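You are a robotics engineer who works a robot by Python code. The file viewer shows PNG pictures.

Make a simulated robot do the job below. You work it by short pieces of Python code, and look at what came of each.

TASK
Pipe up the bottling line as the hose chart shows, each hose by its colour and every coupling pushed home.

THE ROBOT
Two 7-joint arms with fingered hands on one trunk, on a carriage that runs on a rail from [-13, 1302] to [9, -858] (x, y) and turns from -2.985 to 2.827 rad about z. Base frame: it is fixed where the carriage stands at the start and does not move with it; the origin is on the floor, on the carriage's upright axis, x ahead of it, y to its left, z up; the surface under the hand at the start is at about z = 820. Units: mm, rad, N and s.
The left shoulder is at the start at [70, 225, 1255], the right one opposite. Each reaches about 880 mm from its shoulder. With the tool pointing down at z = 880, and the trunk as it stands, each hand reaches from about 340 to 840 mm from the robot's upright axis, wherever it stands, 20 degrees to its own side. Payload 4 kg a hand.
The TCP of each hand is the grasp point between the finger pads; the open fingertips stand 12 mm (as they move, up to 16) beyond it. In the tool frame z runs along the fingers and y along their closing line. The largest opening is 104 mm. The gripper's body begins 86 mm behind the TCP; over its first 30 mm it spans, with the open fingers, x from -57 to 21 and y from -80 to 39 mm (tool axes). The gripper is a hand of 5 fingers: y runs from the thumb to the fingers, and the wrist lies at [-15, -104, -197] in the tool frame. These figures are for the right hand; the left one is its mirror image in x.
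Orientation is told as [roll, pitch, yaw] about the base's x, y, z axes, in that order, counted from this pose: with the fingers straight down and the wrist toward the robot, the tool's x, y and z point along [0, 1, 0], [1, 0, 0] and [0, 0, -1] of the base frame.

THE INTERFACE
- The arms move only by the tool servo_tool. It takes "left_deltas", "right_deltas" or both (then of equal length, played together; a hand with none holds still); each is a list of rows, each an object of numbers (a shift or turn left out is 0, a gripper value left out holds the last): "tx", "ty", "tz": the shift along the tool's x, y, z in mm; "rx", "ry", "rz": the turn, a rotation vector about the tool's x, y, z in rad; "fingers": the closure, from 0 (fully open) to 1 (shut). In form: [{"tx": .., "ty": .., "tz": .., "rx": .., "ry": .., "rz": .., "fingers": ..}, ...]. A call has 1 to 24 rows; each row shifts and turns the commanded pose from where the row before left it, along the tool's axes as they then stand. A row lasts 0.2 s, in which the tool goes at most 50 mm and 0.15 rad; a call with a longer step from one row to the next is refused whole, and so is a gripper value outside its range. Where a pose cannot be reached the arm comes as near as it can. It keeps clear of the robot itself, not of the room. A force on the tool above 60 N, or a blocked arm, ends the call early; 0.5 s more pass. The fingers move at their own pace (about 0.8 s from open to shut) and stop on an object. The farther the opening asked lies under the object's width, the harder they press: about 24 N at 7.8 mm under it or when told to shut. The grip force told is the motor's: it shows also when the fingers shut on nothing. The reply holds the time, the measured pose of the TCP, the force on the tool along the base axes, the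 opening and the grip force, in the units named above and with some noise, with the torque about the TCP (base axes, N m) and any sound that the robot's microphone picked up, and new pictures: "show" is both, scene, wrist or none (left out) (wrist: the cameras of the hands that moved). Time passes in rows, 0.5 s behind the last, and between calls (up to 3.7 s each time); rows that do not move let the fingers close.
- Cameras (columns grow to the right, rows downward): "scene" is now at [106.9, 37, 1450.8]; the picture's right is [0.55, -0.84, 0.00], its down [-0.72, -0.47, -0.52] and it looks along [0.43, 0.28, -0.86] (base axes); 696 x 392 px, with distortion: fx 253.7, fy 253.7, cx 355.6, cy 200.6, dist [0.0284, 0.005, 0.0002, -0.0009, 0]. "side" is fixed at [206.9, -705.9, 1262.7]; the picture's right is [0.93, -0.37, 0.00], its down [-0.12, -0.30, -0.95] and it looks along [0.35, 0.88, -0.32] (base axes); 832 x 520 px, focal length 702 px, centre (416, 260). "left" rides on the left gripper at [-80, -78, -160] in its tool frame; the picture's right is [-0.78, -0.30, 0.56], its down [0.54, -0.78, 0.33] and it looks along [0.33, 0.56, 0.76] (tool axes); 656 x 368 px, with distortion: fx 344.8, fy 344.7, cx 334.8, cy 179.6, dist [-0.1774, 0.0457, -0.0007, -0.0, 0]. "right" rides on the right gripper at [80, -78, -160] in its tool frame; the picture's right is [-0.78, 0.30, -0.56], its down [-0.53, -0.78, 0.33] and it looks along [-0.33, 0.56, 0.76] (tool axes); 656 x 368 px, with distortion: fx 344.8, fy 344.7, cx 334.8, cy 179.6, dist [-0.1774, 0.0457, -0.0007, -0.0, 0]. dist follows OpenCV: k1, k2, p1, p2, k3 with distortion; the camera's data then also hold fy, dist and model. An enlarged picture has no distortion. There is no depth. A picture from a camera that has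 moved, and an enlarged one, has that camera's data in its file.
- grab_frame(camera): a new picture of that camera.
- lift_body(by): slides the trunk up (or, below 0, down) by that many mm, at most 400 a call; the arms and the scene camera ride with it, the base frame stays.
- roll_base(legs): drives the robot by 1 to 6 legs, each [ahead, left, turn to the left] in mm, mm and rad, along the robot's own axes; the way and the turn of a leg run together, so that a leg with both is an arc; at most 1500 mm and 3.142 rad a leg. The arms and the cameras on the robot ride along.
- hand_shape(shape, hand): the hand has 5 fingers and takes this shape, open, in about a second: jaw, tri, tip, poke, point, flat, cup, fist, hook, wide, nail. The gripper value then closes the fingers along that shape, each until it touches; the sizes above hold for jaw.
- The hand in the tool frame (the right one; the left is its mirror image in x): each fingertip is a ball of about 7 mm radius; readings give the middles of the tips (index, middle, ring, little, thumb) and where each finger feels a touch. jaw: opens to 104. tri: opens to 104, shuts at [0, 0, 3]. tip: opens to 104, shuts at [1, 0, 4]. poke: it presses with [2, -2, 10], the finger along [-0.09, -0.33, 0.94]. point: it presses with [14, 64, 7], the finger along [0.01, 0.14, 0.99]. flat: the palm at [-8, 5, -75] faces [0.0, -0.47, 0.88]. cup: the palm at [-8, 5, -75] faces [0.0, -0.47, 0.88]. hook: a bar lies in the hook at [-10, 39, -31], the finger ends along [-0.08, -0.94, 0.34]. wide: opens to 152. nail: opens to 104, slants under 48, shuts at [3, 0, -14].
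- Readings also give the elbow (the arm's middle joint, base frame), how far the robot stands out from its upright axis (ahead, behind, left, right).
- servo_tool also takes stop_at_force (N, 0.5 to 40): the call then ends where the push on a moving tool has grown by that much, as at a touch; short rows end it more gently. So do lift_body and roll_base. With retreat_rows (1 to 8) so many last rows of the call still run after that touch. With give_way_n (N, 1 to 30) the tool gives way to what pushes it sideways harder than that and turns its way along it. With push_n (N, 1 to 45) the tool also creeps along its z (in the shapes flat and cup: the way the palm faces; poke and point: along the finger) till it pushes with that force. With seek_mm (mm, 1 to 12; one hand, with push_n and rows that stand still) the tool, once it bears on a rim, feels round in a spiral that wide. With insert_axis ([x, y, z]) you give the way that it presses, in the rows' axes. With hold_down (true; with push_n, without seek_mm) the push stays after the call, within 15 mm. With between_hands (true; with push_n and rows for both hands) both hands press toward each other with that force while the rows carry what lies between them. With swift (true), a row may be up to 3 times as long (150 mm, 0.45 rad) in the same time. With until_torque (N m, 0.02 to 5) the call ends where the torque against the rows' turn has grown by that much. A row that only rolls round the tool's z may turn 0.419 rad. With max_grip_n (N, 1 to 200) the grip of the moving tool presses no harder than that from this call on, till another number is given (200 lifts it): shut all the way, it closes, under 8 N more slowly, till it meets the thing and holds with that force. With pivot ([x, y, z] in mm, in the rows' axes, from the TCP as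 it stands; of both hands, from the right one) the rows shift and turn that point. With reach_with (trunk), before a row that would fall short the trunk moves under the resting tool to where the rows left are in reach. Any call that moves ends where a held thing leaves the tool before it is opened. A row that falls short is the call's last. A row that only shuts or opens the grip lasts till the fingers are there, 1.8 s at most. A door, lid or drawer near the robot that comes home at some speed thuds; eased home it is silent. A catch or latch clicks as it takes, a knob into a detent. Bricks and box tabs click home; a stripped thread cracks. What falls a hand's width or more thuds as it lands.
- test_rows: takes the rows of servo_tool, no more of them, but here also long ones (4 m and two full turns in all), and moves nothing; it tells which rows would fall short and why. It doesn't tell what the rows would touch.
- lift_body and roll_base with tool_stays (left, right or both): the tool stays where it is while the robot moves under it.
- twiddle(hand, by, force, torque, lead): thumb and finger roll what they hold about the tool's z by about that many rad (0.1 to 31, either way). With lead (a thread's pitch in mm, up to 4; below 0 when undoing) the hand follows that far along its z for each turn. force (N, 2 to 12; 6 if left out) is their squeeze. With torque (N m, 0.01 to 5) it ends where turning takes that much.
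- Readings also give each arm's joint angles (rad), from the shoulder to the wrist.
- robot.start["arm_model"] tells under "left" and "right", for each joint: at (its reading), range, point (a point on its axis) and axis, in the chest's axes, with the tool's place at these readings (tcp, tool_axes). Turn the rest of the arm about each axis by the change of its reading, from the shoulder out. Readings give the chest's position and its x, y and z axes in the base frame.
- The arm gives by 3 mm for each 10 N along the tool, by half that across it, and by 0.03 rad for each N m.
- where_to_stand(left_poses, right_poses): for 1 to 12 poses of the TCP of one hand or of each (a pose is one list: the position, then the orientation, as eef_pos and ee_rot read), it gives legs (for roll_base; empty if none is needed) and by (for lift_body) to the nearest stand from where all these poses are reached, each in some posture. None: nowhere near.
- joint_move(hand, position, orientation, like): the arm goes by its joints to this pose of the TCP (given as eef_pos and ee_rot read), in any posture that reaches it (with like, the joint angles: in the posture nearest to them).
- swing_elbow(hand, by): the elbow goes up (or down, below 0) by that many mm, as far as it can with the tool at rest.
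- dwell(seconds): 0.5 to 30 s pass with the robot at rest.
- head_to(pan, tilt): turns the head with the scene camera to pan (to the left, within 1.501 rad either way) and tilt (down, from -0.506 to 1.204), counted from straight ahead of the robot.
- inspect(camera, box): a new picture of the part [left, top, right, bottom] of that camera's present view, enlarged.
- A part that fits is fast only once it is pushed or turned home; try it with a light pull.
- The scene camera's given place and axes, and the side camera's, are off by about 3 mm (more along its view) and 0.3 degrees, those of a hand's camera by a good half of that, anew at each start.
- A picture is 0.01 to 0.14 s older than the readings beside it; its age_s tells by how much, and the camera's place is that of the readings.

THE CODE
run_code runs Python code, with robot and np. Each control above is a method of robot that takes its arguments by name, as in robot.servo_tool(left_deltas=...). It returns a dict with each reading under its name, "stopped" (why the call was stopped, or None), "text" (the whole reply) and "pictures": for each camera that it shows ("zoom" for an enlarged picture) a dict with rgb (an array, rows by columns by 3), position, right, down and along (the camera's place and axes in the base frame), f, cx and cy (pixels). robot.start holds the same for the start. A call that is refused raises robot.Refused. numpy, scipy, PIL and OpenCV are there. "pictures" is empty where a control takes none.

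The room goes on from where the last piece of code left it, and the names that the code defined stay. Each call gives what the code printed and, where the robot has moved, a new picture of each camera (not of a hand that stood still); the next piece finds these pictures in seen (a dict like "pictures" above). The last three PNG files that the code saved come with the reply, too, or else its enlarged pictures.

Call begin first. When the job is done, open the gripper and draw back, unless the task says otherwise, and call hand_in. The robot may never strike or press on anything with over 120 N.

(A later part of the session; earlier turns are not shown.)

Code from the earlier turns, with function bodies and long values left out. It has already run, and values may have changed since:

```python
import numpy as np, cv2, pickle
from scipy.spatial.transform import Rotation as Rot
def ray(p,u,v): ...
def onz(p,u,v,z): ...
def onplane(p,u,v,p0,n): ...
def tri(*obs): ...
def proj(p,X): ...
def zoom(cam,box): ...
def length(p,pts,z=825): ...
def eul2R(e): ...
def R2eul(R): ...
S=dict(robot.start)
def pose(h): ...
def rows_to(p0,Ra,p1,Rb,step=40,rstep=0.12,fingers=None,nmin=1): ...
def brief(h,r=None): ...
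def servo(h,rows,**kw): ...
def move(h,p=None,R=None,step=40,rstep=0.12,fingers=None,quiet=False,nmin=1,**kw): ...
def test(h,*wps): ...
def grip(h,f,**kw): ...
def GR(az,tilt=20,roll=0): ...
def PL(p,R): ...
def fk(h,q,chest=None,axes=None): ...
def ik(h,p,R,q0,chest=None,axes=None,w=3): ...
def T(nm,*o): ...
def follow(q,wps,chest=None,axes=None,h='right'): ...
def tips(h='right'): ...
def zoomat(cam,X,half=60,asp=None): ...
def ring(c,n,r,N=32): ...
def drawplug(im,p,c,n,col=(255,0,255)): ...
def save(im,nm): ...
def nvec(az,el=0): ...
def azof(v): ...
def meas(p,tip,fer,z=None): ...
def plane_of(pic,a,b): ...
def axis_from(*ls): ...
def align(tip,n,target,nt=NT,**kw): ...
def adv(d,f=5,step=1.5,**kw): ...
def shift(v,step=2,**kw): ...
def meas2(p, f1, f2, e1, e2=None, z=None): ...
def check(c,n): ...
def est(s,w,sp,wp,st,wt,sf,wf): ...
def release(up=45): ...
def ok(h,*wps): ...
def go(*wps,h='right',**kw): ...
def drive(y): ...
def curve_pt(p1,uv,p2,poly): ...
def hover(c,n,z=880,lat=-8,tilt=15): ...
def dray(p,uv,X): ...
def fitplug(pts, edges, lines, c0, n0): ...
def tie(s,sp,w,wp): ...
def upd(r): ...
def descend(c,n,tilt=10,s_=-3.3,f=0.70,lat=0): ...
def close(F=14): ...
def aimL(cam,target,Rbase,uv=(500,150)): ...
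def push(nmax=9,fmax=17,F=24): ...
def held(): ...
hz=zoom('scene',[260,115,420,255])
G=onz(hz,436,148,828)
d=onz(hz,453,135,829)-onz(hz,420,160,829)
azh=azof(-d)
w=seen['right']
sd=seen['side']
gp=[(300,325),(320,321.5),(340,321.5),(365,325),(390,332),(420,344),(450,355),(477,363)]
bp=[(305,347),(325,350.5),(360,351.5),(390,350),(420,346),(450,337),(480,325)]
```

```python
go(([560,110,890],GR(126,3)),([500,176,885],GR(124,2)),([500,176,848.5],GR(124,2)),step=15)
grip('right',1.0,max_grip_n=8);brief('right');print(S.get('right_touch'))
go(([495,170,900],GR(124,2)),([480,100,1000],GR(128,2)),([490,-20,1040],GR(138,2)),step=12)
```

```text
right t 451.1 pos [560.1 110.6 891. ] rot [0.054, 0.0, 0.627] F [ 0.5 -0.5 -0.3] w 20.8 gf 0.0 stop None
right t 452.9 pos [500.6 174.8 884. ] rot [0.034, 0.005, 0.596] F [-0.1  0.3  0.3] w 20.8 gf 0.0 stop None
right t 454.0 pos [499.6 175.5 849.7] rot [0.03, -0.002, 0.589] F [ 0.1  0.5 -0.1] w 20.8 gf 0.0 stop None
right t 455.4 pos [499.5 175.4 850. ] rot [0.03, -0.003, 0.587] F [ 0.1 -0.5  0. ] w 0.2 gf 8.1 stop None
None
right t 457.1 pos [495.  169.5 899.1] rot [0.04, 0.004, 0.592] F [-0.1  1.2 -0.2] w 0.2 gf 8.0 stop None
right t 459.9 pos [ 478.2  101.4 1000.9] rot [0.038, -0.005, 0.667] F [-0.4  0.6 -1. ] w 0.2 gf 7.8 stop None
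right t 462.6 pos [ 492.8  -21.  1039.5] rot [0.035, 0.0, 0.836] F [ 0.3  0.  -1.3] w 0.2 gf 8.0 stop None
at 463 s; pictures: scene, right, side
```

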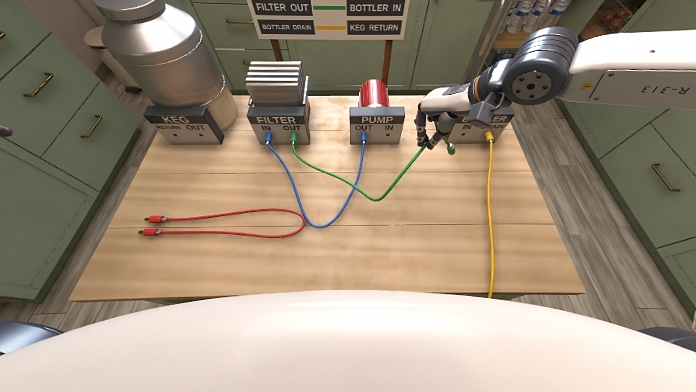

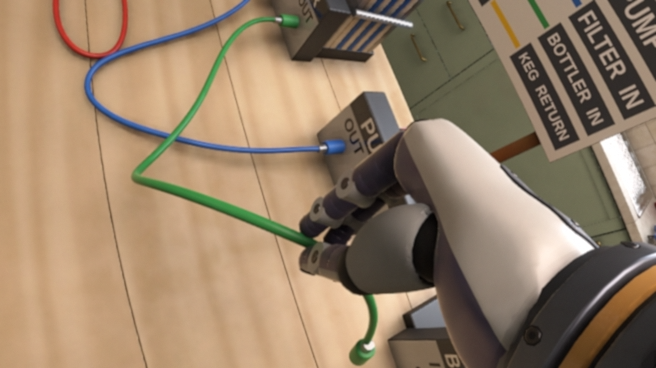

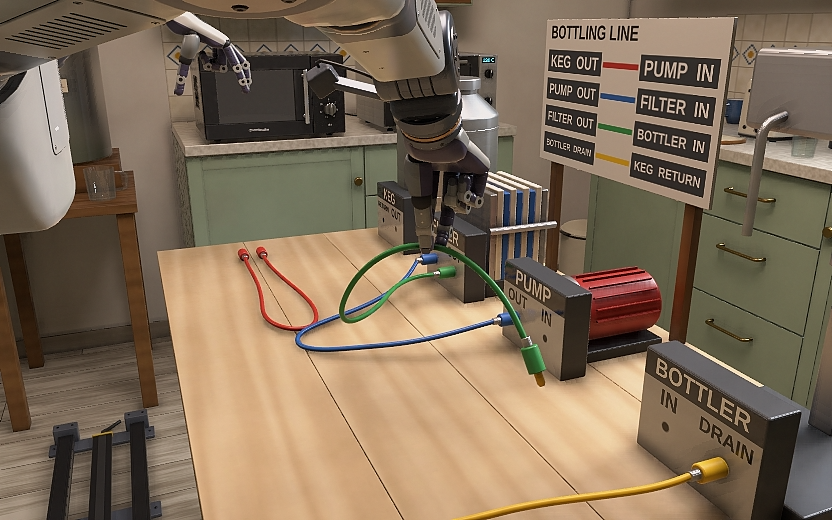

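```python
go(([510,-110,1010],GR(146,2)),([490,-115,950],GR(150,2)),([465,-108,880],GR(150,2)),([455,-103,836],GR(150,2)),step=10)
save(robot.grab_frame(camera='scene')['pictures']['scene']['rgb'],'a.png')
grip('right',0.9)
r=upd(robot.dwell(seconds=1.0))
grip('right',0.72)
r=upd(robot.dwell(seconds=1.0))
```

```text
Traceback (most recent call last):
  File "code90", line 2, in <module>
    go(([510,-110,1010],GR(146,2)),([490,-115,950],GR(150,2)),([465,-108,880],GR(150,2)),([455,-103,836],GR(150,2)),step=10)
    ~~^^^^^^^^^^^^^^^^^^^^^^^^^^^^^^^^^^^^^^^^^^^^^^^^^^^^^^^^^^^^^^^^^^^^^^^^^^^^^^^^^^^^^^^^^^^^^^^^^^^^^^^^^^^^^^^^^^^^^^
  File "code36", line 9, in go
    ok(h,*wps)
    ~~^^^^^^^^
  File "code36", line 7, in ok
    if 'every row is in reach' not in t: raise RuntimeError(t)
                                         ^^^^^^^^^^^^^^^^^^^^^
RuntimeError: right hand would fall short: row 1, 2, 3, 4 (row 1: joint 7 at its end (1 is at the shoulder); short by 75.0 mm and 0.122 rad; another posture of the arm reaches the last pose; with reach_with the robot looks for a place from which the rows are in reach)
right fingertips at the last pose, as now bent (base frame): [[450.0, -94.0, 831.0], [466.0, -102.0, 830.0], [476.0, -120.0, 900.0], [487.0, -127.0, 905.0], [448.0, -112.0, 831.0]]
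at 465 s; pictures: scene, side
```

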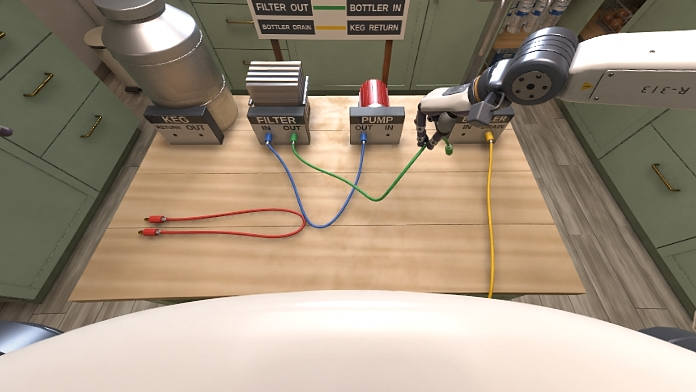

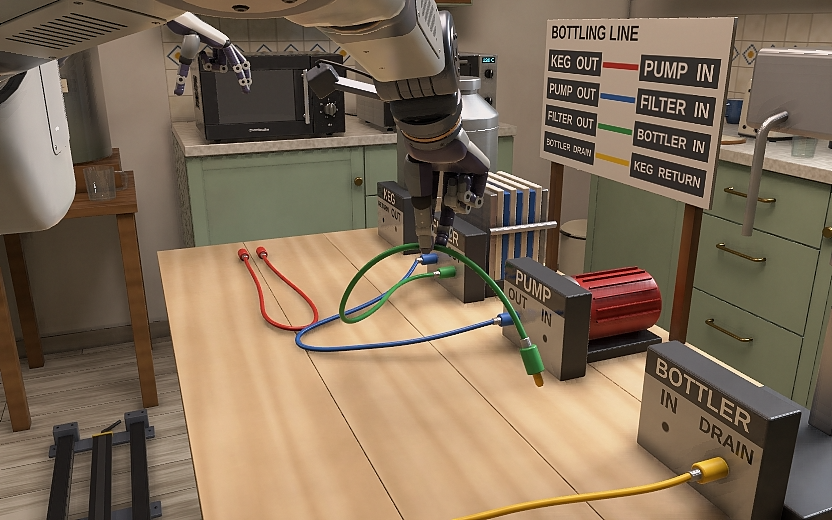

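```python
print(S['right_joint angles'])
drive(40)
go(([505,-120,1000],GR(140,2)),([485,-115,945],GR(142,2)),([465,-106,880],GR(143,2)),([457,-100,836],GR(143,2)),step=10)
save(robot.grab_frame(camera='scene')['pictures']['scene']['rgb'],'a.png')
grip('right',0.9)
r=upd(robot.dwell(seconds=1.0))
grip('right',0.72)
r=upd(robot.dwell(seconds=1.0))
```

```text
[1.953, 0.983, -2.091, 2.07, -1.607, 0.66, -2.873]
base [1.0, 38.5, 0.001] None
right t 468.7 pos [ 493.3 -114.6 1038.8] rot [0.036, 0.0, 0.841] F [ 0.3  1.3 -0.6] w 0.2 gf 7.7 stop None
right t 470.4 pos [ 503.4 -118.9 1000.3] rot [0.036, 0.001, 0.87] F [ 0.5  0.9 -0.8] w 0.2 gf 7.9 stop None
right t 472.0 pos [ 485.4 -116.8  943.8] rot [0.032, -0.005, 0.908] F [-0.2  0.4  0.1] w 0.2 gf 8.0 stop None
right t 474.0 pos [ 465.4 -104.1  881.5] rot [0.031, 0.0, 0.926] F [ 1.2  0.  -0.8] w 0.2 gf 7.6 stop None
right t 475.4 pos [ 458.6 -101.5  834.1] rot [0.037, -0.001, 0.927] F [0.1 0.4 0.7] w 0.2 gf 7.8 stop None
at 481 s; pictures: scene, right, left, side, a.png
```

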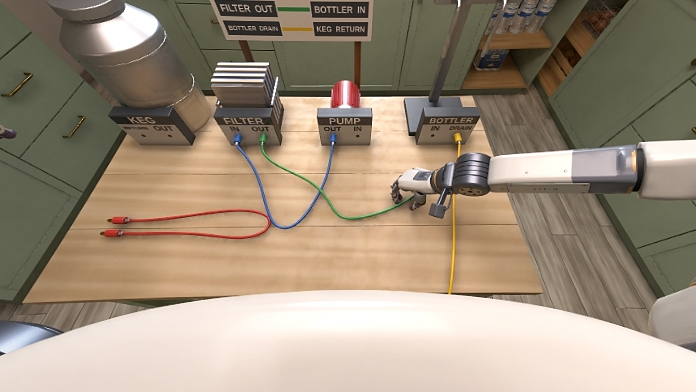

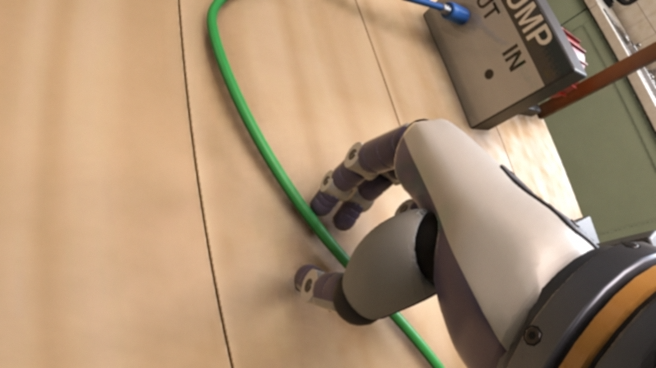

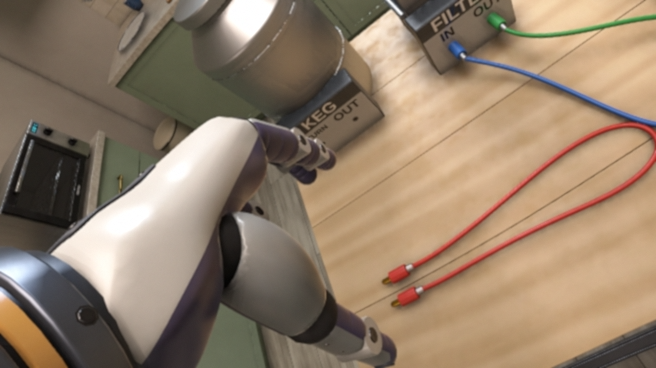

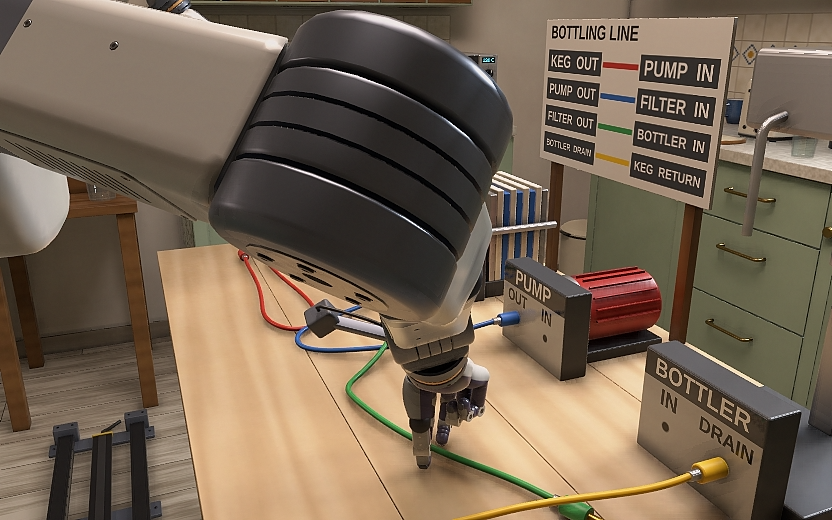

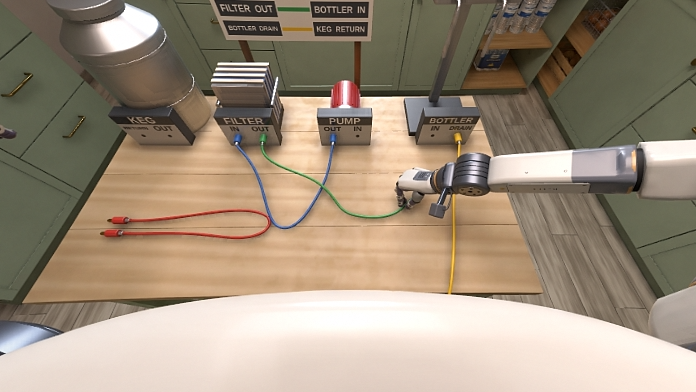

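```python
go(([457,-100,900],GR(140,2)),([480,-60,980],GR(80,8)),step=25)
hz=zoom('scene',[370,120,510,230])
sz=zoom('side',[480,440,640,520])
```

```text
right t 483.8 pos [ 456.7 -100.   900.5] rot [0.035, 0.001, 0.877] F [ 0.6 -0.2  0. ] w 29.1 gf 0.0 stop None
right t 486.3 pos [479.7 -60.4 981. ] rot [0.142, 0.007, -0.181] F [ 0.   1.2 -0.2] w 29.1 gf 0.0 stop None
at 487 s; pictures: scene, right, side, 532_zoom.png, 533_zoom.png
```

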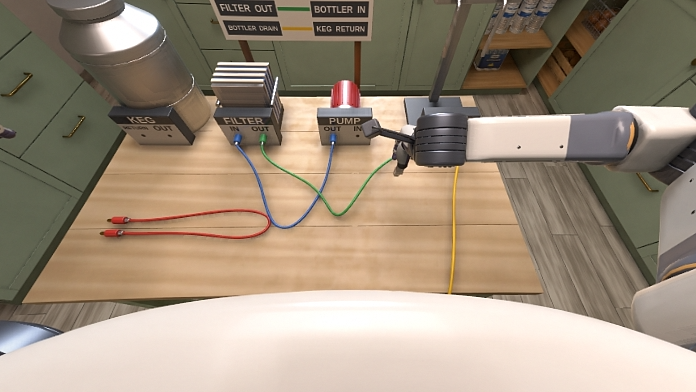

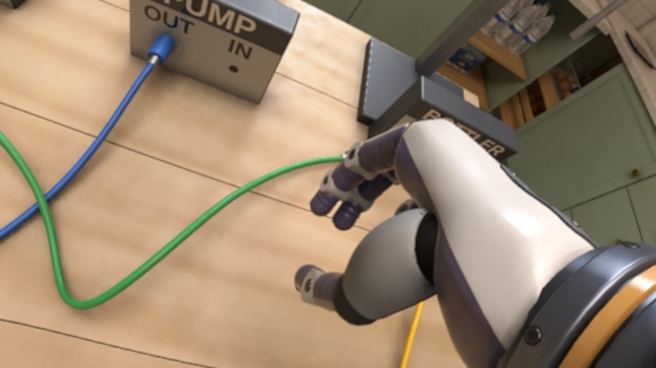

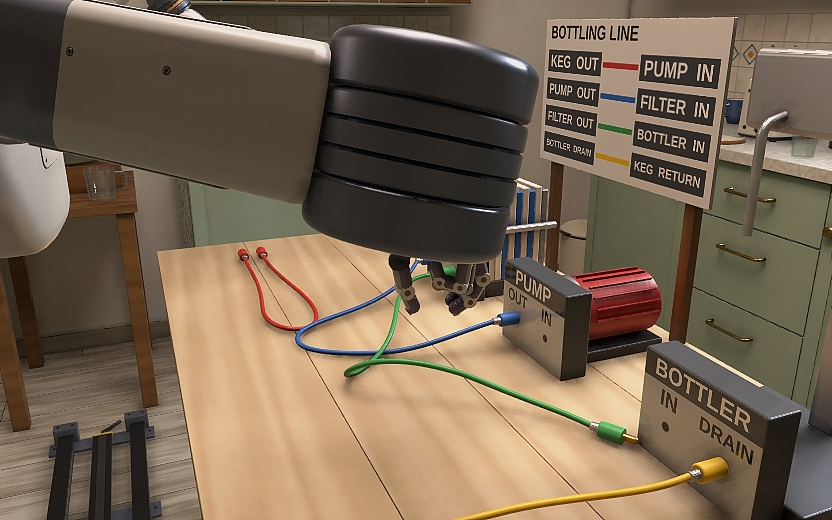

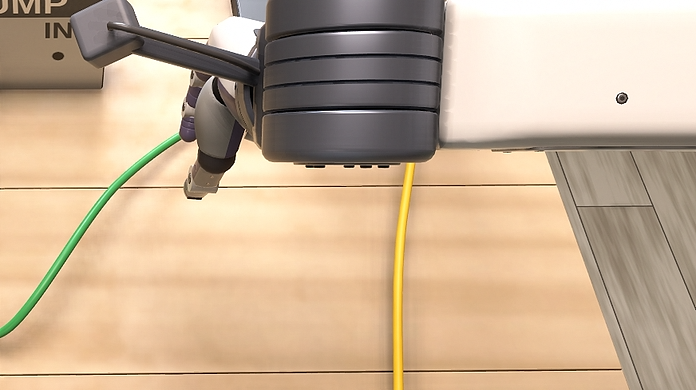

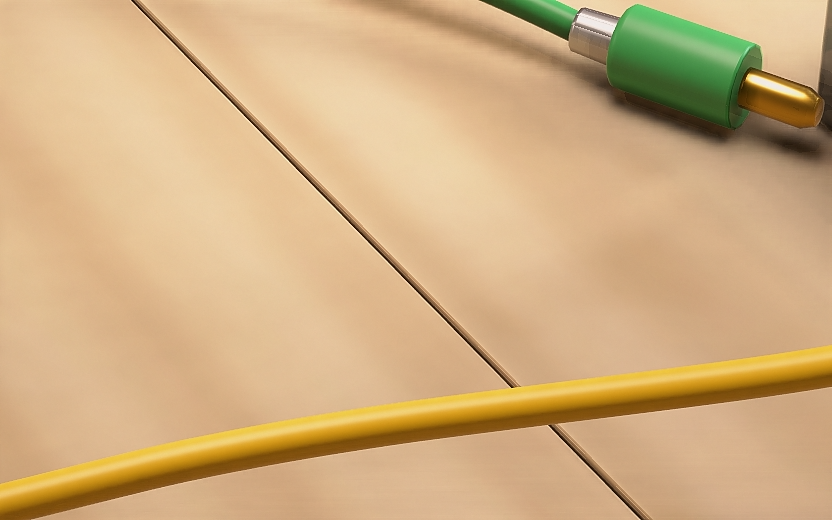

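```python
go(([440,-230,1030],GR(85,8)),step=30)
r=upd(robot.dwell(seconds=3.0))
hz=zoom('scene',[300,110,480,240])
sz=zoom('side',[320,300,680,480])
```

```text
right t 490.7 pos [ 440.1 -229.4 1029.7] rot [0.134, -0.004, -0.085] F [ 0.  -0.4  0.3] w 29.1 gf 0.1 stop None
at 494 s; pictures: scene, right, side, 538_zoom.png, 539_zoom.png
```

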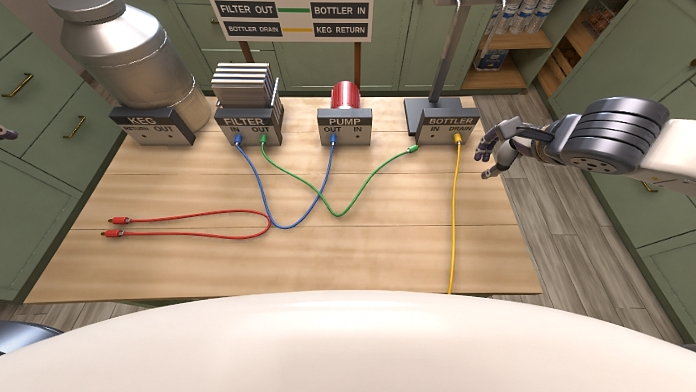

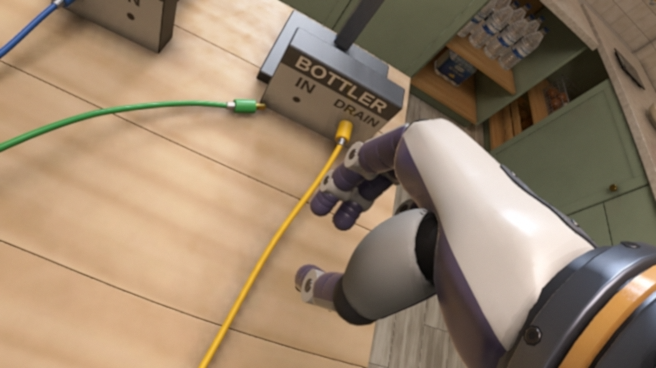

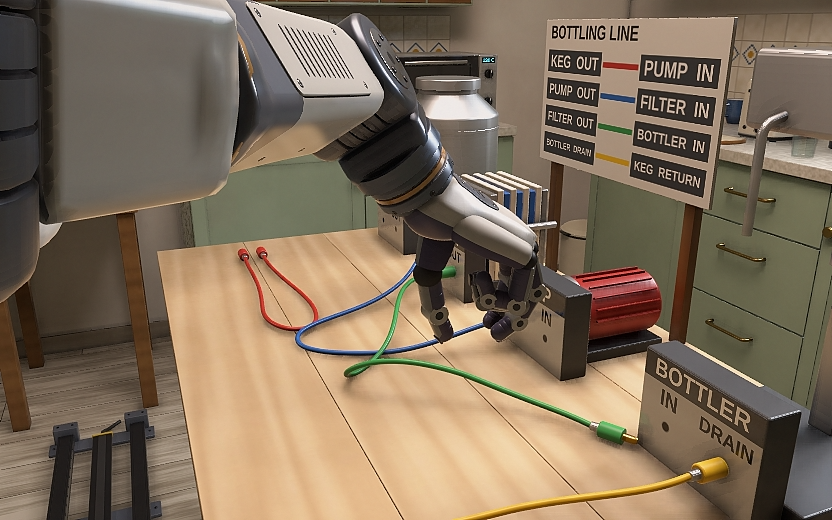

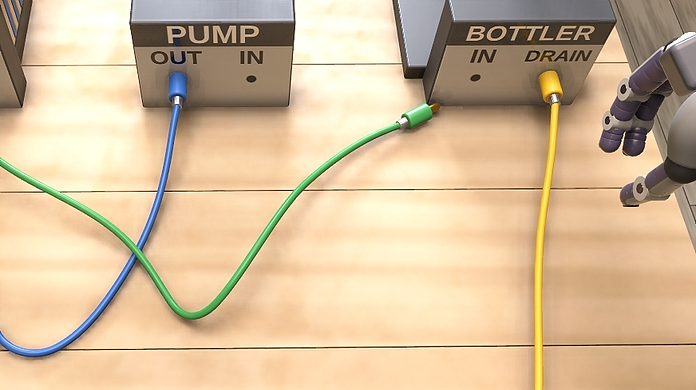

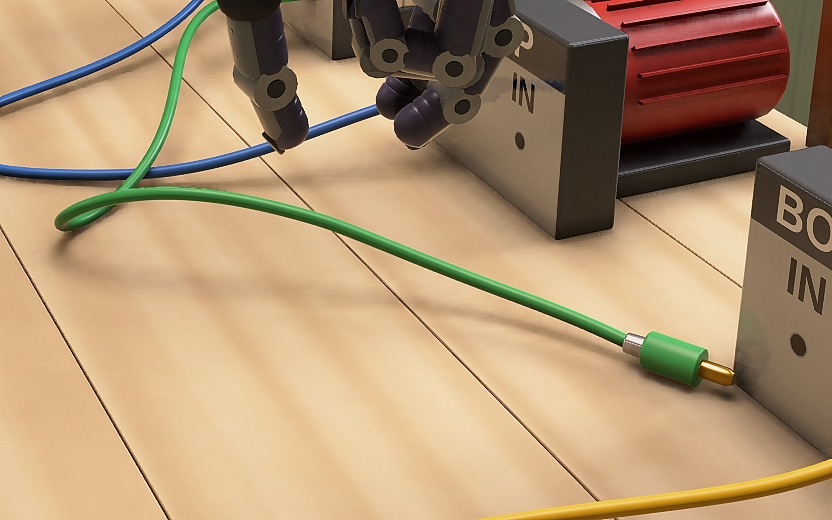

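```python
gp=[(120,196),(170,194),(230,201),(300,215),(380,243),(460,272),(540,303),(625,341)]
for uv in [(399,126),(380,134),(360,144),(340,156),(320,171),(300,191),(275,223),(250,259)]: print('g',uv,curve_pt(hz,uv,sz,gp))
print(tri((hz,440,106),(sz,733,377)))
```

```text
g (399, 126) (array([ 651.67, -124.58,  827.26]), np.float64(0.8367343546083187))
g (380, 134) (array([ 641.04, -103.4 ,  827.79]), np.float64(0.21141631767256716))
g (360, 144) (array([623.58, -80.31, 832.54]), np.float64(0.08525955468006596))
g (340, 156) (array([604.89, -57.92, 836.51]), np.float64(0.09801902889965666))
g (320, 171) (array([580.44, -35.63, 843.42]), np.float64(0.14863279963778733))
g (300, 191) (array([548.68, -13.82, 853.79]), np.float64(0.07242813628128467))
g (275, 223) (array([504.56,  11.65, 864.9 ]), np.float64(0.1883328988492452))
g (250, 259) (array([464.51,  34.98, 867.4 ]), np.float64(0.2676327452261974))
(array([ 679.52, -171.67,  827.99]), array([0.09, 0.09]))
at 494 s; pictures: none, as the robot has not moved
```

```python
print('nozzle',tri((seen['side'],749,235),(seen['right'],574,21)))
def GL(az,tilt=12,roll=0):
    return Rot.from_rotvec(nvec(az)*np.radians(roll)).as_matrix()@GR(az+180,-tilt)
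qL=np.array(S['left_joint angles'])
for ch in ([0,38,1255],[0,38,1155],[0,0,1130]):
  for roll in (-20,-35):
    print(ch,roll);follow(qL,[([500,150,1050],GL(-80,8)),([640,-120,920],GL(-60,12)),([663,-144,834],GL(-60,12)),([615,-190,875],GL(-15,14,roll*0.7)),([615,-205,868],GL(0,14,roll)),([666,-205,868],GL(0,14,roll))],chest=ch,h='left')
print(robot.where_to_stand(left_poses=[PL([663,-144,834],GL(-60,12)),PL([615,-205,868],GL(0,14,-25)),PL([666,-205,868],GL(0,14,-25))])['text'])
```

```text
nozzle (array([ 618.07, -335.62, 1132.01]), array([15.62, 15.62]))
[0, 38, 1255] -20
[ 500.  150. 1050.] q [-1.1   2.47  1.    2.21  1.   -1.14  1.94] err 0.0 elbow [ 323.  460. 1370.] wrist [ 390.  174. 1243.]
[ 640. -120.  920.] q [-1.1   2.52  0.9   2.06  0.94 -0.78  2.28] err 296.9 elbow [ 331.  448. 1373.] wrist [ 437.  185. 1223.]
[ 663. -144.  834.] q [-1.1   2.52  0.8   2.05  0.85 -0.68  2.34] err 362.6 elbow [ 331.  449. 1371.] wrist [ 439.  203. 1196.]
[ 615. -190.  875.] q [-1.1   2.52  0.92  2.09  1.32 -0.84  2.86] err 382.5 elbow [ 331.  448. 1373.] wrist [ 426.  179. 1226.]
[ 615. -205.  868.] q [-1.1   2.52  0.92  2.05  1.52 -0.81  2.95] err 396.5 elbow [ 331.  448. 1373.] wrist [ 440.  182. 1229.]
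[ 666. -205.  868.] q [-1.1   2.52  0.91  2.    1.49 -0.79  2.95] err 411.5 elbow [ 331.  448. 1373.] wrist [ 452.  187. 1230.]
[0, 38, 1255] -35
[ 500.  150. 1050.] q [-1.1   2.47  1.    2.21  1.   -1.14  1.94] err 0.0 elbow [ 323.  460. 1370.] wrist [ 390.  174. 1243.]
[ 640. -120.  920.] q [-1.1   2.52  0.9   2.06  0.94 -0.78  2.28] err 296.9 elbow [ 331.  448. 1373.] wrist [ 437.  185. 1223.]
[ 663. -144.  834.] q [-1.1   2.52  0.8   2.05  0.85 -0.68  2.34] err 362.6 elbow [ 331.  449. 1371.] wrist [ 439.  203. 1196.]
[ 615. -190.  875.] q [-1.1   2.52  0.9   2.07  1.4  -0.74  2.87] err 364.1 elbow [ 331.  448. 1373.] wrist [ 432.  184. 1222.]
[ 615. -205.  868.] q [-1.1   2.52  0.88  2.03  1.6  -0.65  2.95] err 369.4 elbow [ 331.  448. 1372.] wrist [ 445.  190. 1220.]
[ 666. -205.  868.] q [-1.1   2.52  0.88  1.99  1.58 -0.64  2.95] err 385.5 elbow [ 331.  448. 1372.] wrist [ 457.  194. 1222.]
[0, 38, 1155] -20
[ 500.  150. 1050.] q [-1.01  2.4   1.24  2.17  1.28 -1.29  1.71] err 0.0 elbow [ 299.  477. 1290.] wrist [ 390.  174. 1243.]
[ 640. -120.  920.] q [-1.1   2.52  1.06  2.03  1.05 -0.89  2.17] err 260.4 elbow [ 331.  447. 1275.] wrist [ 441.  165. 1169.]
[ 663. -144.  834.] q [-1.1   2.52  0.93  2.03  0.96 -0.77  2.25] err 316.6 elbow [ 331.  448. 1273.] wrist [ 444.  182. 1133.]
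[ 615. -190.  875.] q [-1.1   2.52  1.06  2.06  1.4  -0.95  2.82] err 346.7 elbow [ 331.  447. 1276.] wrist [ 430.  161. 1168.]
[ 615. -205.  868.] q [-1.1   2.52  1.06  2.03  1.56 -0.92  2.95] err 360.2 elbow [ 331.  447. 1276.] wrist [ 441.  165. 1170.]
[ 666. -205.  868.] q [-1.1   2.52  1.05  1.99  1.53 -0.9   2.95] err 375.6 elbow [ 331.  447. 1275.] wrist [ 454.  170. 1169.]
[0, 38, 1155] -35
[ 500.  150. 1050.] q [-1.01  2.4   1.24  2.17  1.28 -1.29  1.71] err 0.0 elbow [ 299.  477. 1290.] wrist [ 390.  174. 1243.]
[ 640. -120.  920.] q [-1.1   2.52  1.06  2.03  1.05 -0.89  2.17] err 260.4 elbow [ 331.  447. 1275.] wrist [ 441.  165. 1169.]
[ 663. -144.  834.] q [-1.1   2.52  0.93  2.03  0.96 -0.77  2.25] err 316.6 elbow [ 331.  448. 1273.] wrist [ 444.  182. 1133.]
[ 615. -190.  875.] q [-1.1   2.52  1.04  2.04  1.48 -0.85  2.82] err 326.4 elbow [ 331.  447. 1275.] wrist [ 437.  165. 1164.]
[ 615. -205.  868.] q [-1.1   2.52  1.02  2.01  1.65 -0.76  2.95] err 329.6 elbow [ 331.  447. 1275.] wrist [ 448.  171. 1160.]
[ 666. -205.  868.] q [-1.1   2.52  1.01  1.97  1.62 -0.74  2.95] err 346.2 elbow [ 331.  447. 1275.] wrist [ 461.  177. 1161.]
[0, 0, 1130] -20
[ 500.  150. 1050.] q [-0.95  2.28  1.25  2.18  1.35 -1.29  1.58] err 0.0 elbow [ 267.  469. 1262.] wrist [ 390.  174. 1243.]
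[ 640. -120.  920.] q [-1.1   2.52  1.08  2.01  1.08 -0.94  2.13] err 223.5 elbow [ 331.  409. 1251.] wrist [ 446.  126. 1153.]
[ 663. -144.  834.] q [-1.1   2.52  0.95  2.01  0.99 -0.8   2.21] err 277.8 elbow [ 331.  410. 1248.] wrist [ 450.  144. 1114.]
[ 615. -190.  875.] q [-1.1   2.52  1.09  2.04  1.42 -1.01  2.79] err 309.7 elbow [ 331.  408. 1251.] wrist [ 435.  122. 1151.]
[ 615. -205.  868.] q [-1.1   2.52  1.08  2.01  1.56 -0.97  2.95] err 323.0 elbow [ 331.  409. 1251.] wrist [ 444.  125. 1153.]
[ 666. -205.  868.] q [-1.1   2.52  1.07  1.97  1.53 -0.95  2.95] err 339.0 elbow [ 331.  409. 1251.] wrist [ 458.  131. 1151.]
[0, 0, 1130] -35
[ 500.  150. 1050.] q [-0.95  2.28  1.25  2.18  1.35 -1.29  1.58] err 0.0 elbow [ 267.  469. 1262.] wrist [ 390.  174. 1243.]
[ 640. -120.  920.] q [-1.1   2.52  1.08  2.01  1.08 -0.94  2.13] err 223.5 elbow [ 331.  409. 1251.] wrist [ 446.  126. 1153.]
[ 663. -144.  834.] q [-1.1   2.52  0.95  2.01  0.99 -0.8   2.21] err 277.8 elbow [ 331.  410. 1248.] wrist [ 450.  144. 1114.]
[ 615. -190.  875.] q [-1.1   2.52  1.07  2.02  1.5  -0.9   2.8 ] err 288.7 elbow [ 331.  409. 1251.] wrist [ 443.  126. 1147.]
[ 615. -205.  868.] q [-1.1   2.52  1.04  1.99  1.65 -0.8   2.95] err 291.0 elbow [ 331.  409. 1250.] wrist [ 453.  132. 1143.]
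[ 666. -205.  868.] q [-1.1   2.52  1.03  1.95  1.62 -0.78  2.95] err 308.4 elbow [ 331.  409. 1250.] wrist [ 466.  138. 1143.]
legs: [[2.4, -155.4, 0.0], [0.0, 0.0, -0.524]]
by: 0.0
at 496 s; pictures: scene, side
```

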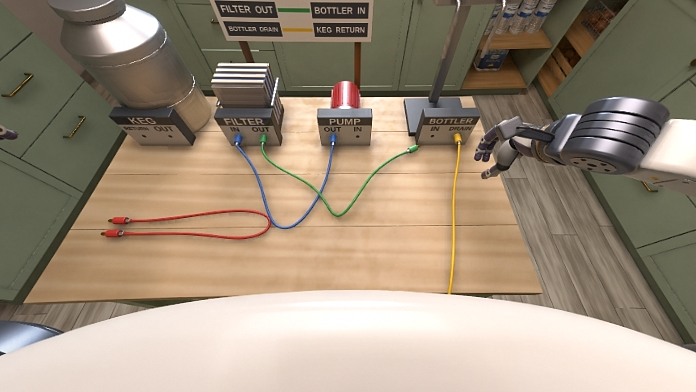

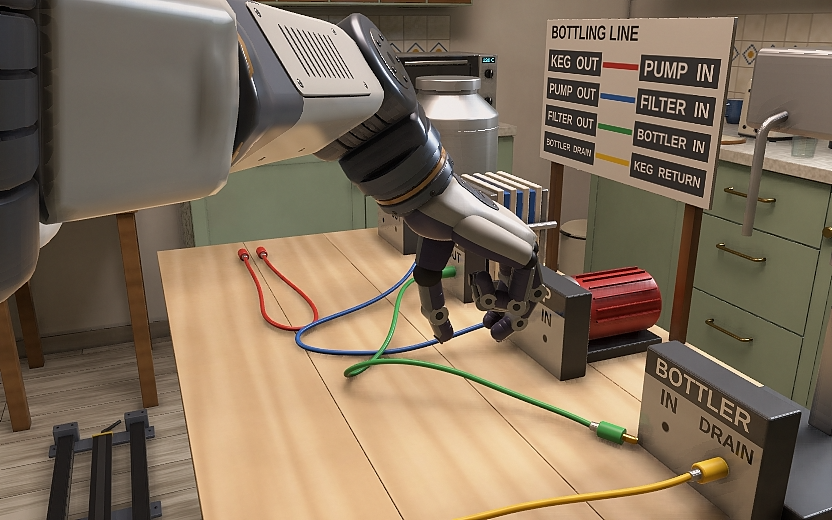

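```python
qR=np.array(S['right_joint angles']);print(qR,qL)
for yb in (60,130):
    ch=[0,yb,1255];print('base',yb)
    for az in (150,-30):
        print(' left az',az)
        for q0 in (np.array([1.3,0.3,-1.7,1.8,-2.4,1.5,-0.8]),np.array([0.6,0.3,0.3,1.8,0.3,-0.6,0.3])):
            q=q0
            for P_ in ([465,35,950],[465,35,868],[390,0,840]):
                for k in range(6): q,e=ik('left',np.array(P_,float),GR(az,0),q,ch)
                pts=fk('left',q,ch)[2];print('  ',P_,q,'%.1f'%e,pts[3].round(),pts[5].round())
    follow(qR,[([580,-200,930],GR(-10,13)),([600,-180,834],GR(-35,13)),([615,-205,870],GR(0,13)),([666,-205,870],GR(0,13))],chest=ch)
```

```text
[ 1.49  1.41 -1.63  2.4  -2.25  1.11 -1.86] [-0.75  1.1   1.37  2.07  1.48 -1.57  0.04]
base 60
 left az 150
   [465, 35, 950] [ 1.47  0.   -1.79  1.64 -1.97  1.95 -0.46] 0.0 [ 409.  265. 1216.] [ 400.  -48. 1147.]
   [465, 35, 868] [ 1.34 -0.03 -1.9   1.53 -2.08  1.83 -0.45] 0.0 [ 400.  255. 1172.] [ 400.  -48. 1065.]
   [390, 0, 840] [ 1.24 -0.15 -1.94  1.56 -2.08  1.89 -0.27] 0.0 [ 383.  216. 1138.] [ 325.  -83. 1037.]
   [465, 35, 950] [ 0.24 -0.35 -0.66  1.75 -0.89 -1.96  1.29] 55.6 [160. 156. 952.] [ 380.  -15. 1111.]
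   [465, 35, 868] [ 0.26 -0.35 -0.67  1.55 -0.82 -1.96  1.46] 11.2 [165. 156. 954.] [ 396.  -40. 1059.]
   [390, 0, 840] [ 0.07 -0.35 -0.82  1.6  -0.88 -1.96  1.58] 16.8 [105. 154. 942.] [ 318.  -70. 1029.]
 left az -30
   [465, 35, 950] [ 1.99  0.11 -2.52  1.69 -2.81 -0.51 -2.13] 66.3 [ 388.  308. 1377.] [ 495.  119. 1141.]
   [465, 35, 868] [ 1.76  0.14 -2.52  1.6  -2.81 -0.41 -2.29] 72.4 [ 407.  319. 1302.] [ 489.  134. 1053.]
   [390, 0, 840] [ 1.74  0.03 -2.52  1.72 -2.81 -0.25 -2.24] 41.5 [ 409.  281. 1295.] [ 428.   93. 1036.]
   [465, 35, 950] [ 0.7   0.07 -0.6   1.55  1.16 -1.87 -1.12] 0.0 [ 304.  296. 1007.] [ 530.  118. 1147.]
   [465, 35, 868] [ 0.62  0.09 -0.65  1.43  1.09 -1.73 -1.28] 0.0 [280. 303. 987.] [ 530.  118. 1065.]
   [390, 0, 840] [ 0.45  0.08 -0.74  1.61  1.   -1.67 -1.17] 0.0 [232. 298. 955.] [ 455.   83. 1037.]
[ 580. -200.  930.] q [ 1.25  0.59 -1.52  1.56 -2.29  1.96 -0.4 ] err 0.0 elbow [ 347. -339. 1164.] wrist [ 540.  -87. 1119.]
[ 600. -180.  834.] q [ 1.12  0.3  -1.47  0.99 -2.26  1.89 -0.18] err 0.0 elbow [ 367. -248. 1113.] wrist [ 612.  -61. 1023.]
[ 615. -205.  870.] q [ 1.21  0.55 -1.61  1.41 -2.39  1.71 -0.56] err 0.0 elbow [ 349. -328. 1149.] wrist [ 556. -101. 1059.]
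[ 666. -205.  870.] q [ 1.24  0.44 -1.6   1.15 -2.39  1.62 -0.68] err 0.0 elbow [ 367. -293. 1151.] wrist [ 607. -101. 1059.]
base 130
 left az 150
   [465, 35, 950] [ 1.45 -0.2  -1.77  1.4  -1.96  1.95 -0.5 ] 0.0 [ 397.  266. 1211.] [ 400.  -48. 1147.]
   [465, 35, 868] [ 1.32 -0.24 -1.89  1.28 -2.05  1.83 -0.5 ] 0.0 [ 385.  256. 1168.] [ 400.  -48. 1065.]
   [390, 0, 840] [ 1.21 -0.35 -1.93  1.29 -2.06  1.88 -0.34] 0.0 [ 361.  219. 1138.] [ 325.  -83. 1037.]
   [465, 35, 950] [ 0.34 -0.35 -0.78  1.59 -0.72 -1.96  1.51] 80.0 [189. 224. 963.] [ 381.    6. 1099.]
   [465, 35, 868] [ 0.39 -0.35 -0.84  1.36 -0.59 -1.96  1.7 ] 35.8 [203. 223. 970.] [ 394.  -23. 1046.]
   [390, 0, 840] [ 0.21 -0.35 -0.97  1.43 -0.66 -1.96  1.81] 46.1 [146. 222. 951.] [ 313.  -44. 1016.]
 left az -30
   [465, 35, 950] [ 1.99 -0.08 -2.52  1.53 -2.81 -0.6  -1.99] 37.1 [ 387.  315. 1377.] [ 507.  126. 1148.]
   [465, 35, 868] [ 1.77 -0.05 -2.52  1.47 -2.81 -0.47 -2.14] 53.1 [ 407.  326. 1306.] [ 498.  138. 1063.]
   [390, 0, 840] [ 1.74 -0.17 -2.52  1.55 -2.81 -0.33 -2.08] 26.2 [ 402.  284. 1296.] [ 439.   94. 1040.]
   [465, 35, 950] [ 0.74 -0.09 -0.64  1.41  1.06 -1.82 -1.1 ] 0.0 [ 311.  312. 1017.] [ 530.  118. 1147.]
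   [465, 35, 868] [ 0.66 -0.07 -0.69  1.3   1.01 -1.68 -1.25] 0.0 [290. 319. 996.] [ 530.  118. 1065.]
   [390, 0, 840] [ 0.49 -0.08 -0.79  1.46  0.91 -1.62 -1.14] 0.0 [243. 313. 964.] [ 455.   83. 1037.]
[ 580. -200.  930.] q [ 1.27  0.75 -1.54  1.59 -2.3   1.86 -0.5 ] err 0.0 elbow [ 319. -312. 1177.] wrist [ 540.  -87. 1119.]
[ 600. -180.  834.] q [ 1.13  0.44 -1.49  1.05 -2.26  1.84 -0.25] err 0.0 elbow [ 354. -225. 1121.] wrist [ 612.  -61. 1023.]
[ 615. -205.  870.] q [ 1.21  0.7  -1.61  1.43 -2.4   1.62 -0.64] err 0.0 elbow [ 324. -299. 1158.] wrist [ 556. -101. 1059.]
[ 666. -205.  870.] q [ 1.24  0.57 -1.6   1.17 -2.39  1.54 -0.76] err 0.0 elbow [ 349. -263. 1157.] wrist [ 607. -101. 1059.]
at 496 s; pictures: none, as the robot has not moved
```

```python
go(([500,-320,1020],GR(50,10)),step=35)
drive(90)
wps=[([400,450,1080],GR(40,0)),([440,220,980],GR(-15,0)),([465,45,910],GR(-30,0))]
test('left',*wps,([465,35,868],GR(-30,0)),([390,0,838],GR(-30,0)))
go(*wps,h='left',step=35,fingers=0.75)
print(S['left_joint angles'],S['left_elbow'])
```

```text
right t 500.0 pos [ 500.9 -319.8 1019.1] rot [0.172, 0.005, -0.704] F [1.4 0.5 0. ] w 29.1 gf 0.1 stop None
base [-1.1, 88.8, -0.003] None
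right t 501.7 pos [ 499.4 -271.1 1019.6] rot [0.173, 0.003, -0.701] F [-0.2 -0.1  0.5] w 29.1 gf 0.1 stop None
10 every row is in reach
left fingertips at the last pose, as now bent (base frame): [[355.0, -45.0, 837.0], [370.0, -55.0, 836.0], [417.0, -6.0, 895.0], [427.0, -10.0, 901.0], [421.0, 52.0, 838.0]]
left t 504.2 pos [ 401.1  451.7 1080.1] rot [0.0, 0.001, -0.868] F [-0.4 -0.3  0.7] w 25.7 gf 0.0 stop None
left t 506.7 pos [438.2 218.  980.4] rot [0.005, -0.004, -1.838] F [ 0.8  0.8 -0.1] w 25.7 gf 0.1 stop None
left t 507.7 pos [442.7 189.  967.8] rot [0.002, -0.002, -1.881] F [-0.1 -0.4 -0.4] w 25.7 gf 0.1 stop None
OFF by 156.76137917229485 time_s: 507.7
left_eef_pos: [442.7, 189.0, 967.8]
left_ee_rot: [0.002, -0.002, -1.881]
left_contact_force: [-0.1, -0.4, -0.4]
left_moment: [0.02, 0.01, 0.02]
left_gripper_width: 25.7
left_gripper_force: 0.1
left_shape: tri
left_fingertips: [[-7.9, 19.2, 4.4], [9.1, 20.5, 4.3], [25.6, -6.6, -56.1], [35.7, -8.4, -61.5], [0.2, -20.9, 2.9]]
left_joint angles: [-1.173, 2.552, 0.721, 1.84, 2.651, -0.63,
[-1.173, 2.552, 0.721, 1.84, 2.651, -0.63, -1.494] [342.7, 489.8, 1358.2]
at 508 s; pictures: scene, right, left, side
```

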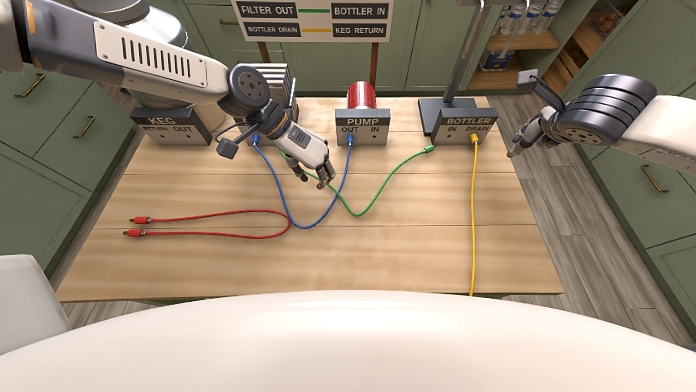

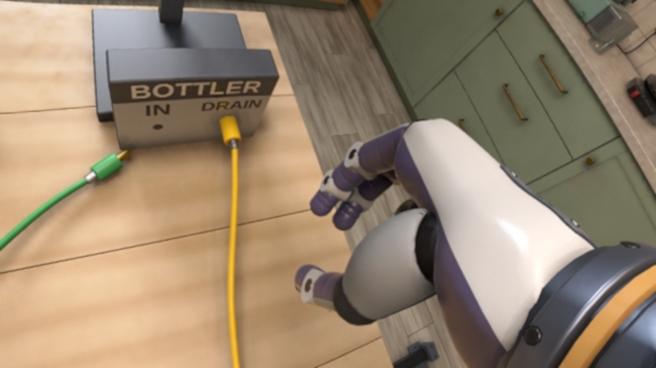

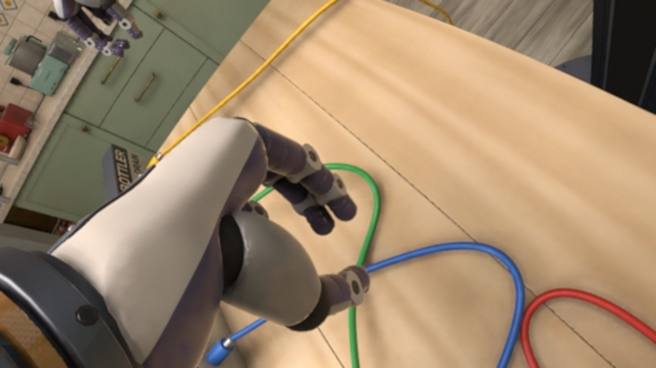

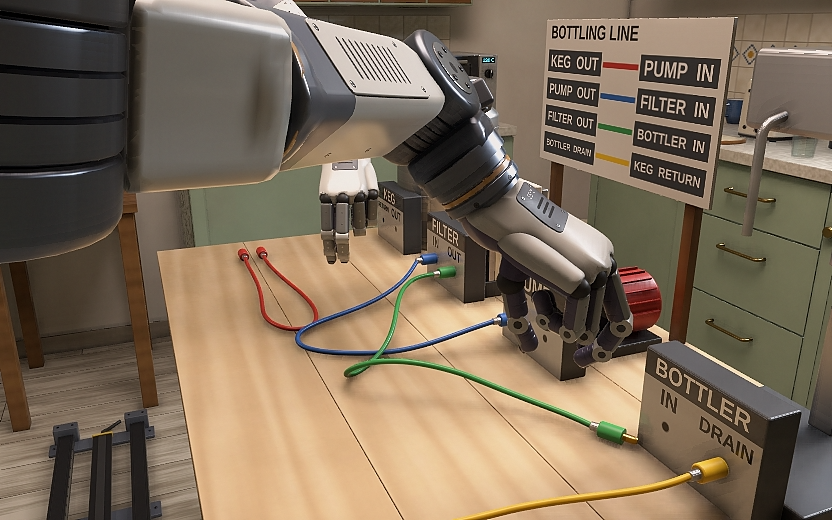

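```python
go(([420,330,1030],GR(10,0)),([400,450,1080],GR(40,0)),h='left',step=35)
print(S['left_joint angles'],S['left_elbow'])
r=upd(robot.swing_elbow(hand='left',by=-200));print(S['left_joint angles'],S['left_elbow'],r['stopped'])
```

```text
left t 509.3 pos [ 422.5  328.6 1030.6] rot [0.0, -0.005, -1.397] F [ 1.1  0.  -0.3] w 25.7 gf 0.1 stop None
left t 510.8 pos [ 398.6  451.8 1082.2] rot [0.0, 0.006, -0.872] F [-0.4 -0.7  0.5] w 25.7 gf 0.1 stop None
[0.216, 2.016, -0.457, 2.136, 2.344, -0.653, -0.827] [58.5, 625.7, 1398.5]
[1.96, 1.703, -1.799, 2.131, 1.888, -1.15, -0.469] [48.5, 658.0, 1226.1] None
at 514 s; pictures: scene, left, side
```

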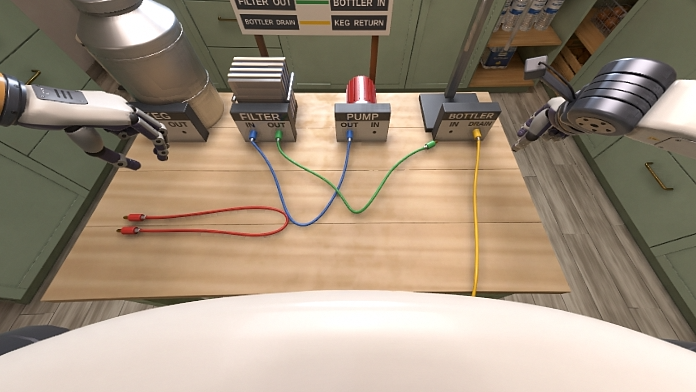

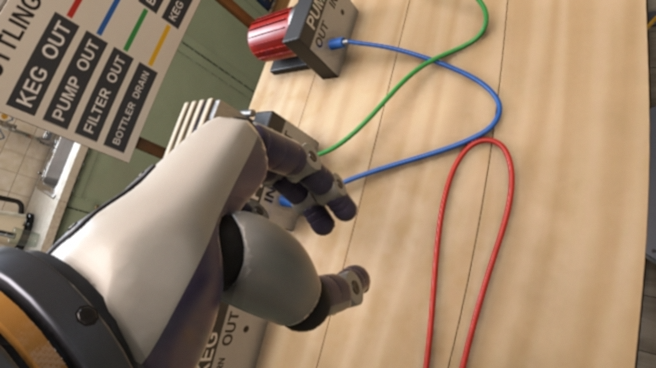

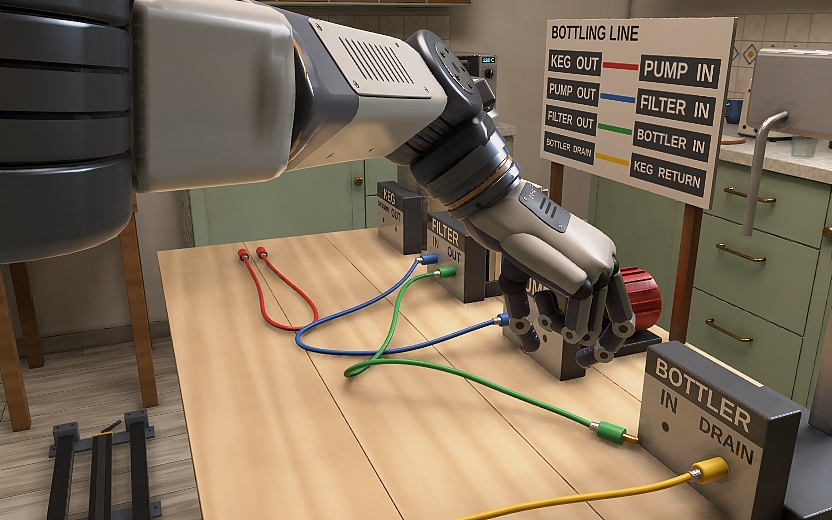

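```python
def go(*wps,h='right',**kw):
    ok(h,*wps)
    for p,R in wps:
        r=move(h,p,R,**kw)
        if r['stopped']: raise RuntimeError(r['stopped'])
        if np.linalg.norm(pose(h)[0]-np.array(p))>8: raise RuntimeError('fell short')
go(([440,220,1000],GR(-10,0)),([465,45,925],GR(-30,0)),([465,35,900],GR(-30,0)),h='left',step=35,fingers=0.75)
print(S['left_joint angles'],S['left_elbow'])
lz=zoom('left',[240,150,460,330]);sz=zoom('side',[320,300,520,420])
```

```text
left t 516.4 pos [439.1 217.8 999.6] rot [0.003, 0.001, -1.744] F [0.5 0.3 0.3] w 25.7 gf 0.0 stop None
left t 518.3 pos [464.3  46.1 925.6] rot [0.0, -0.008, -2.099] F [-0.3  0.5  0.6] w 25.7 gf 0.1 stop None
left t 519.1 pos [468.   33.9 900.5] rot [0.0, 0.003, -2.09] F [ 0.  -0.7  0. ] w 25.7 gf 0.0 stop None
[1.419, 0.278, -1.826, 1.419, 2.094, -0.93, -1.211] [397.3, 391.3, 1197.0]
at 519 s; pictures: scene, left, side, 561_zoom.png, 562_zoom.png
```

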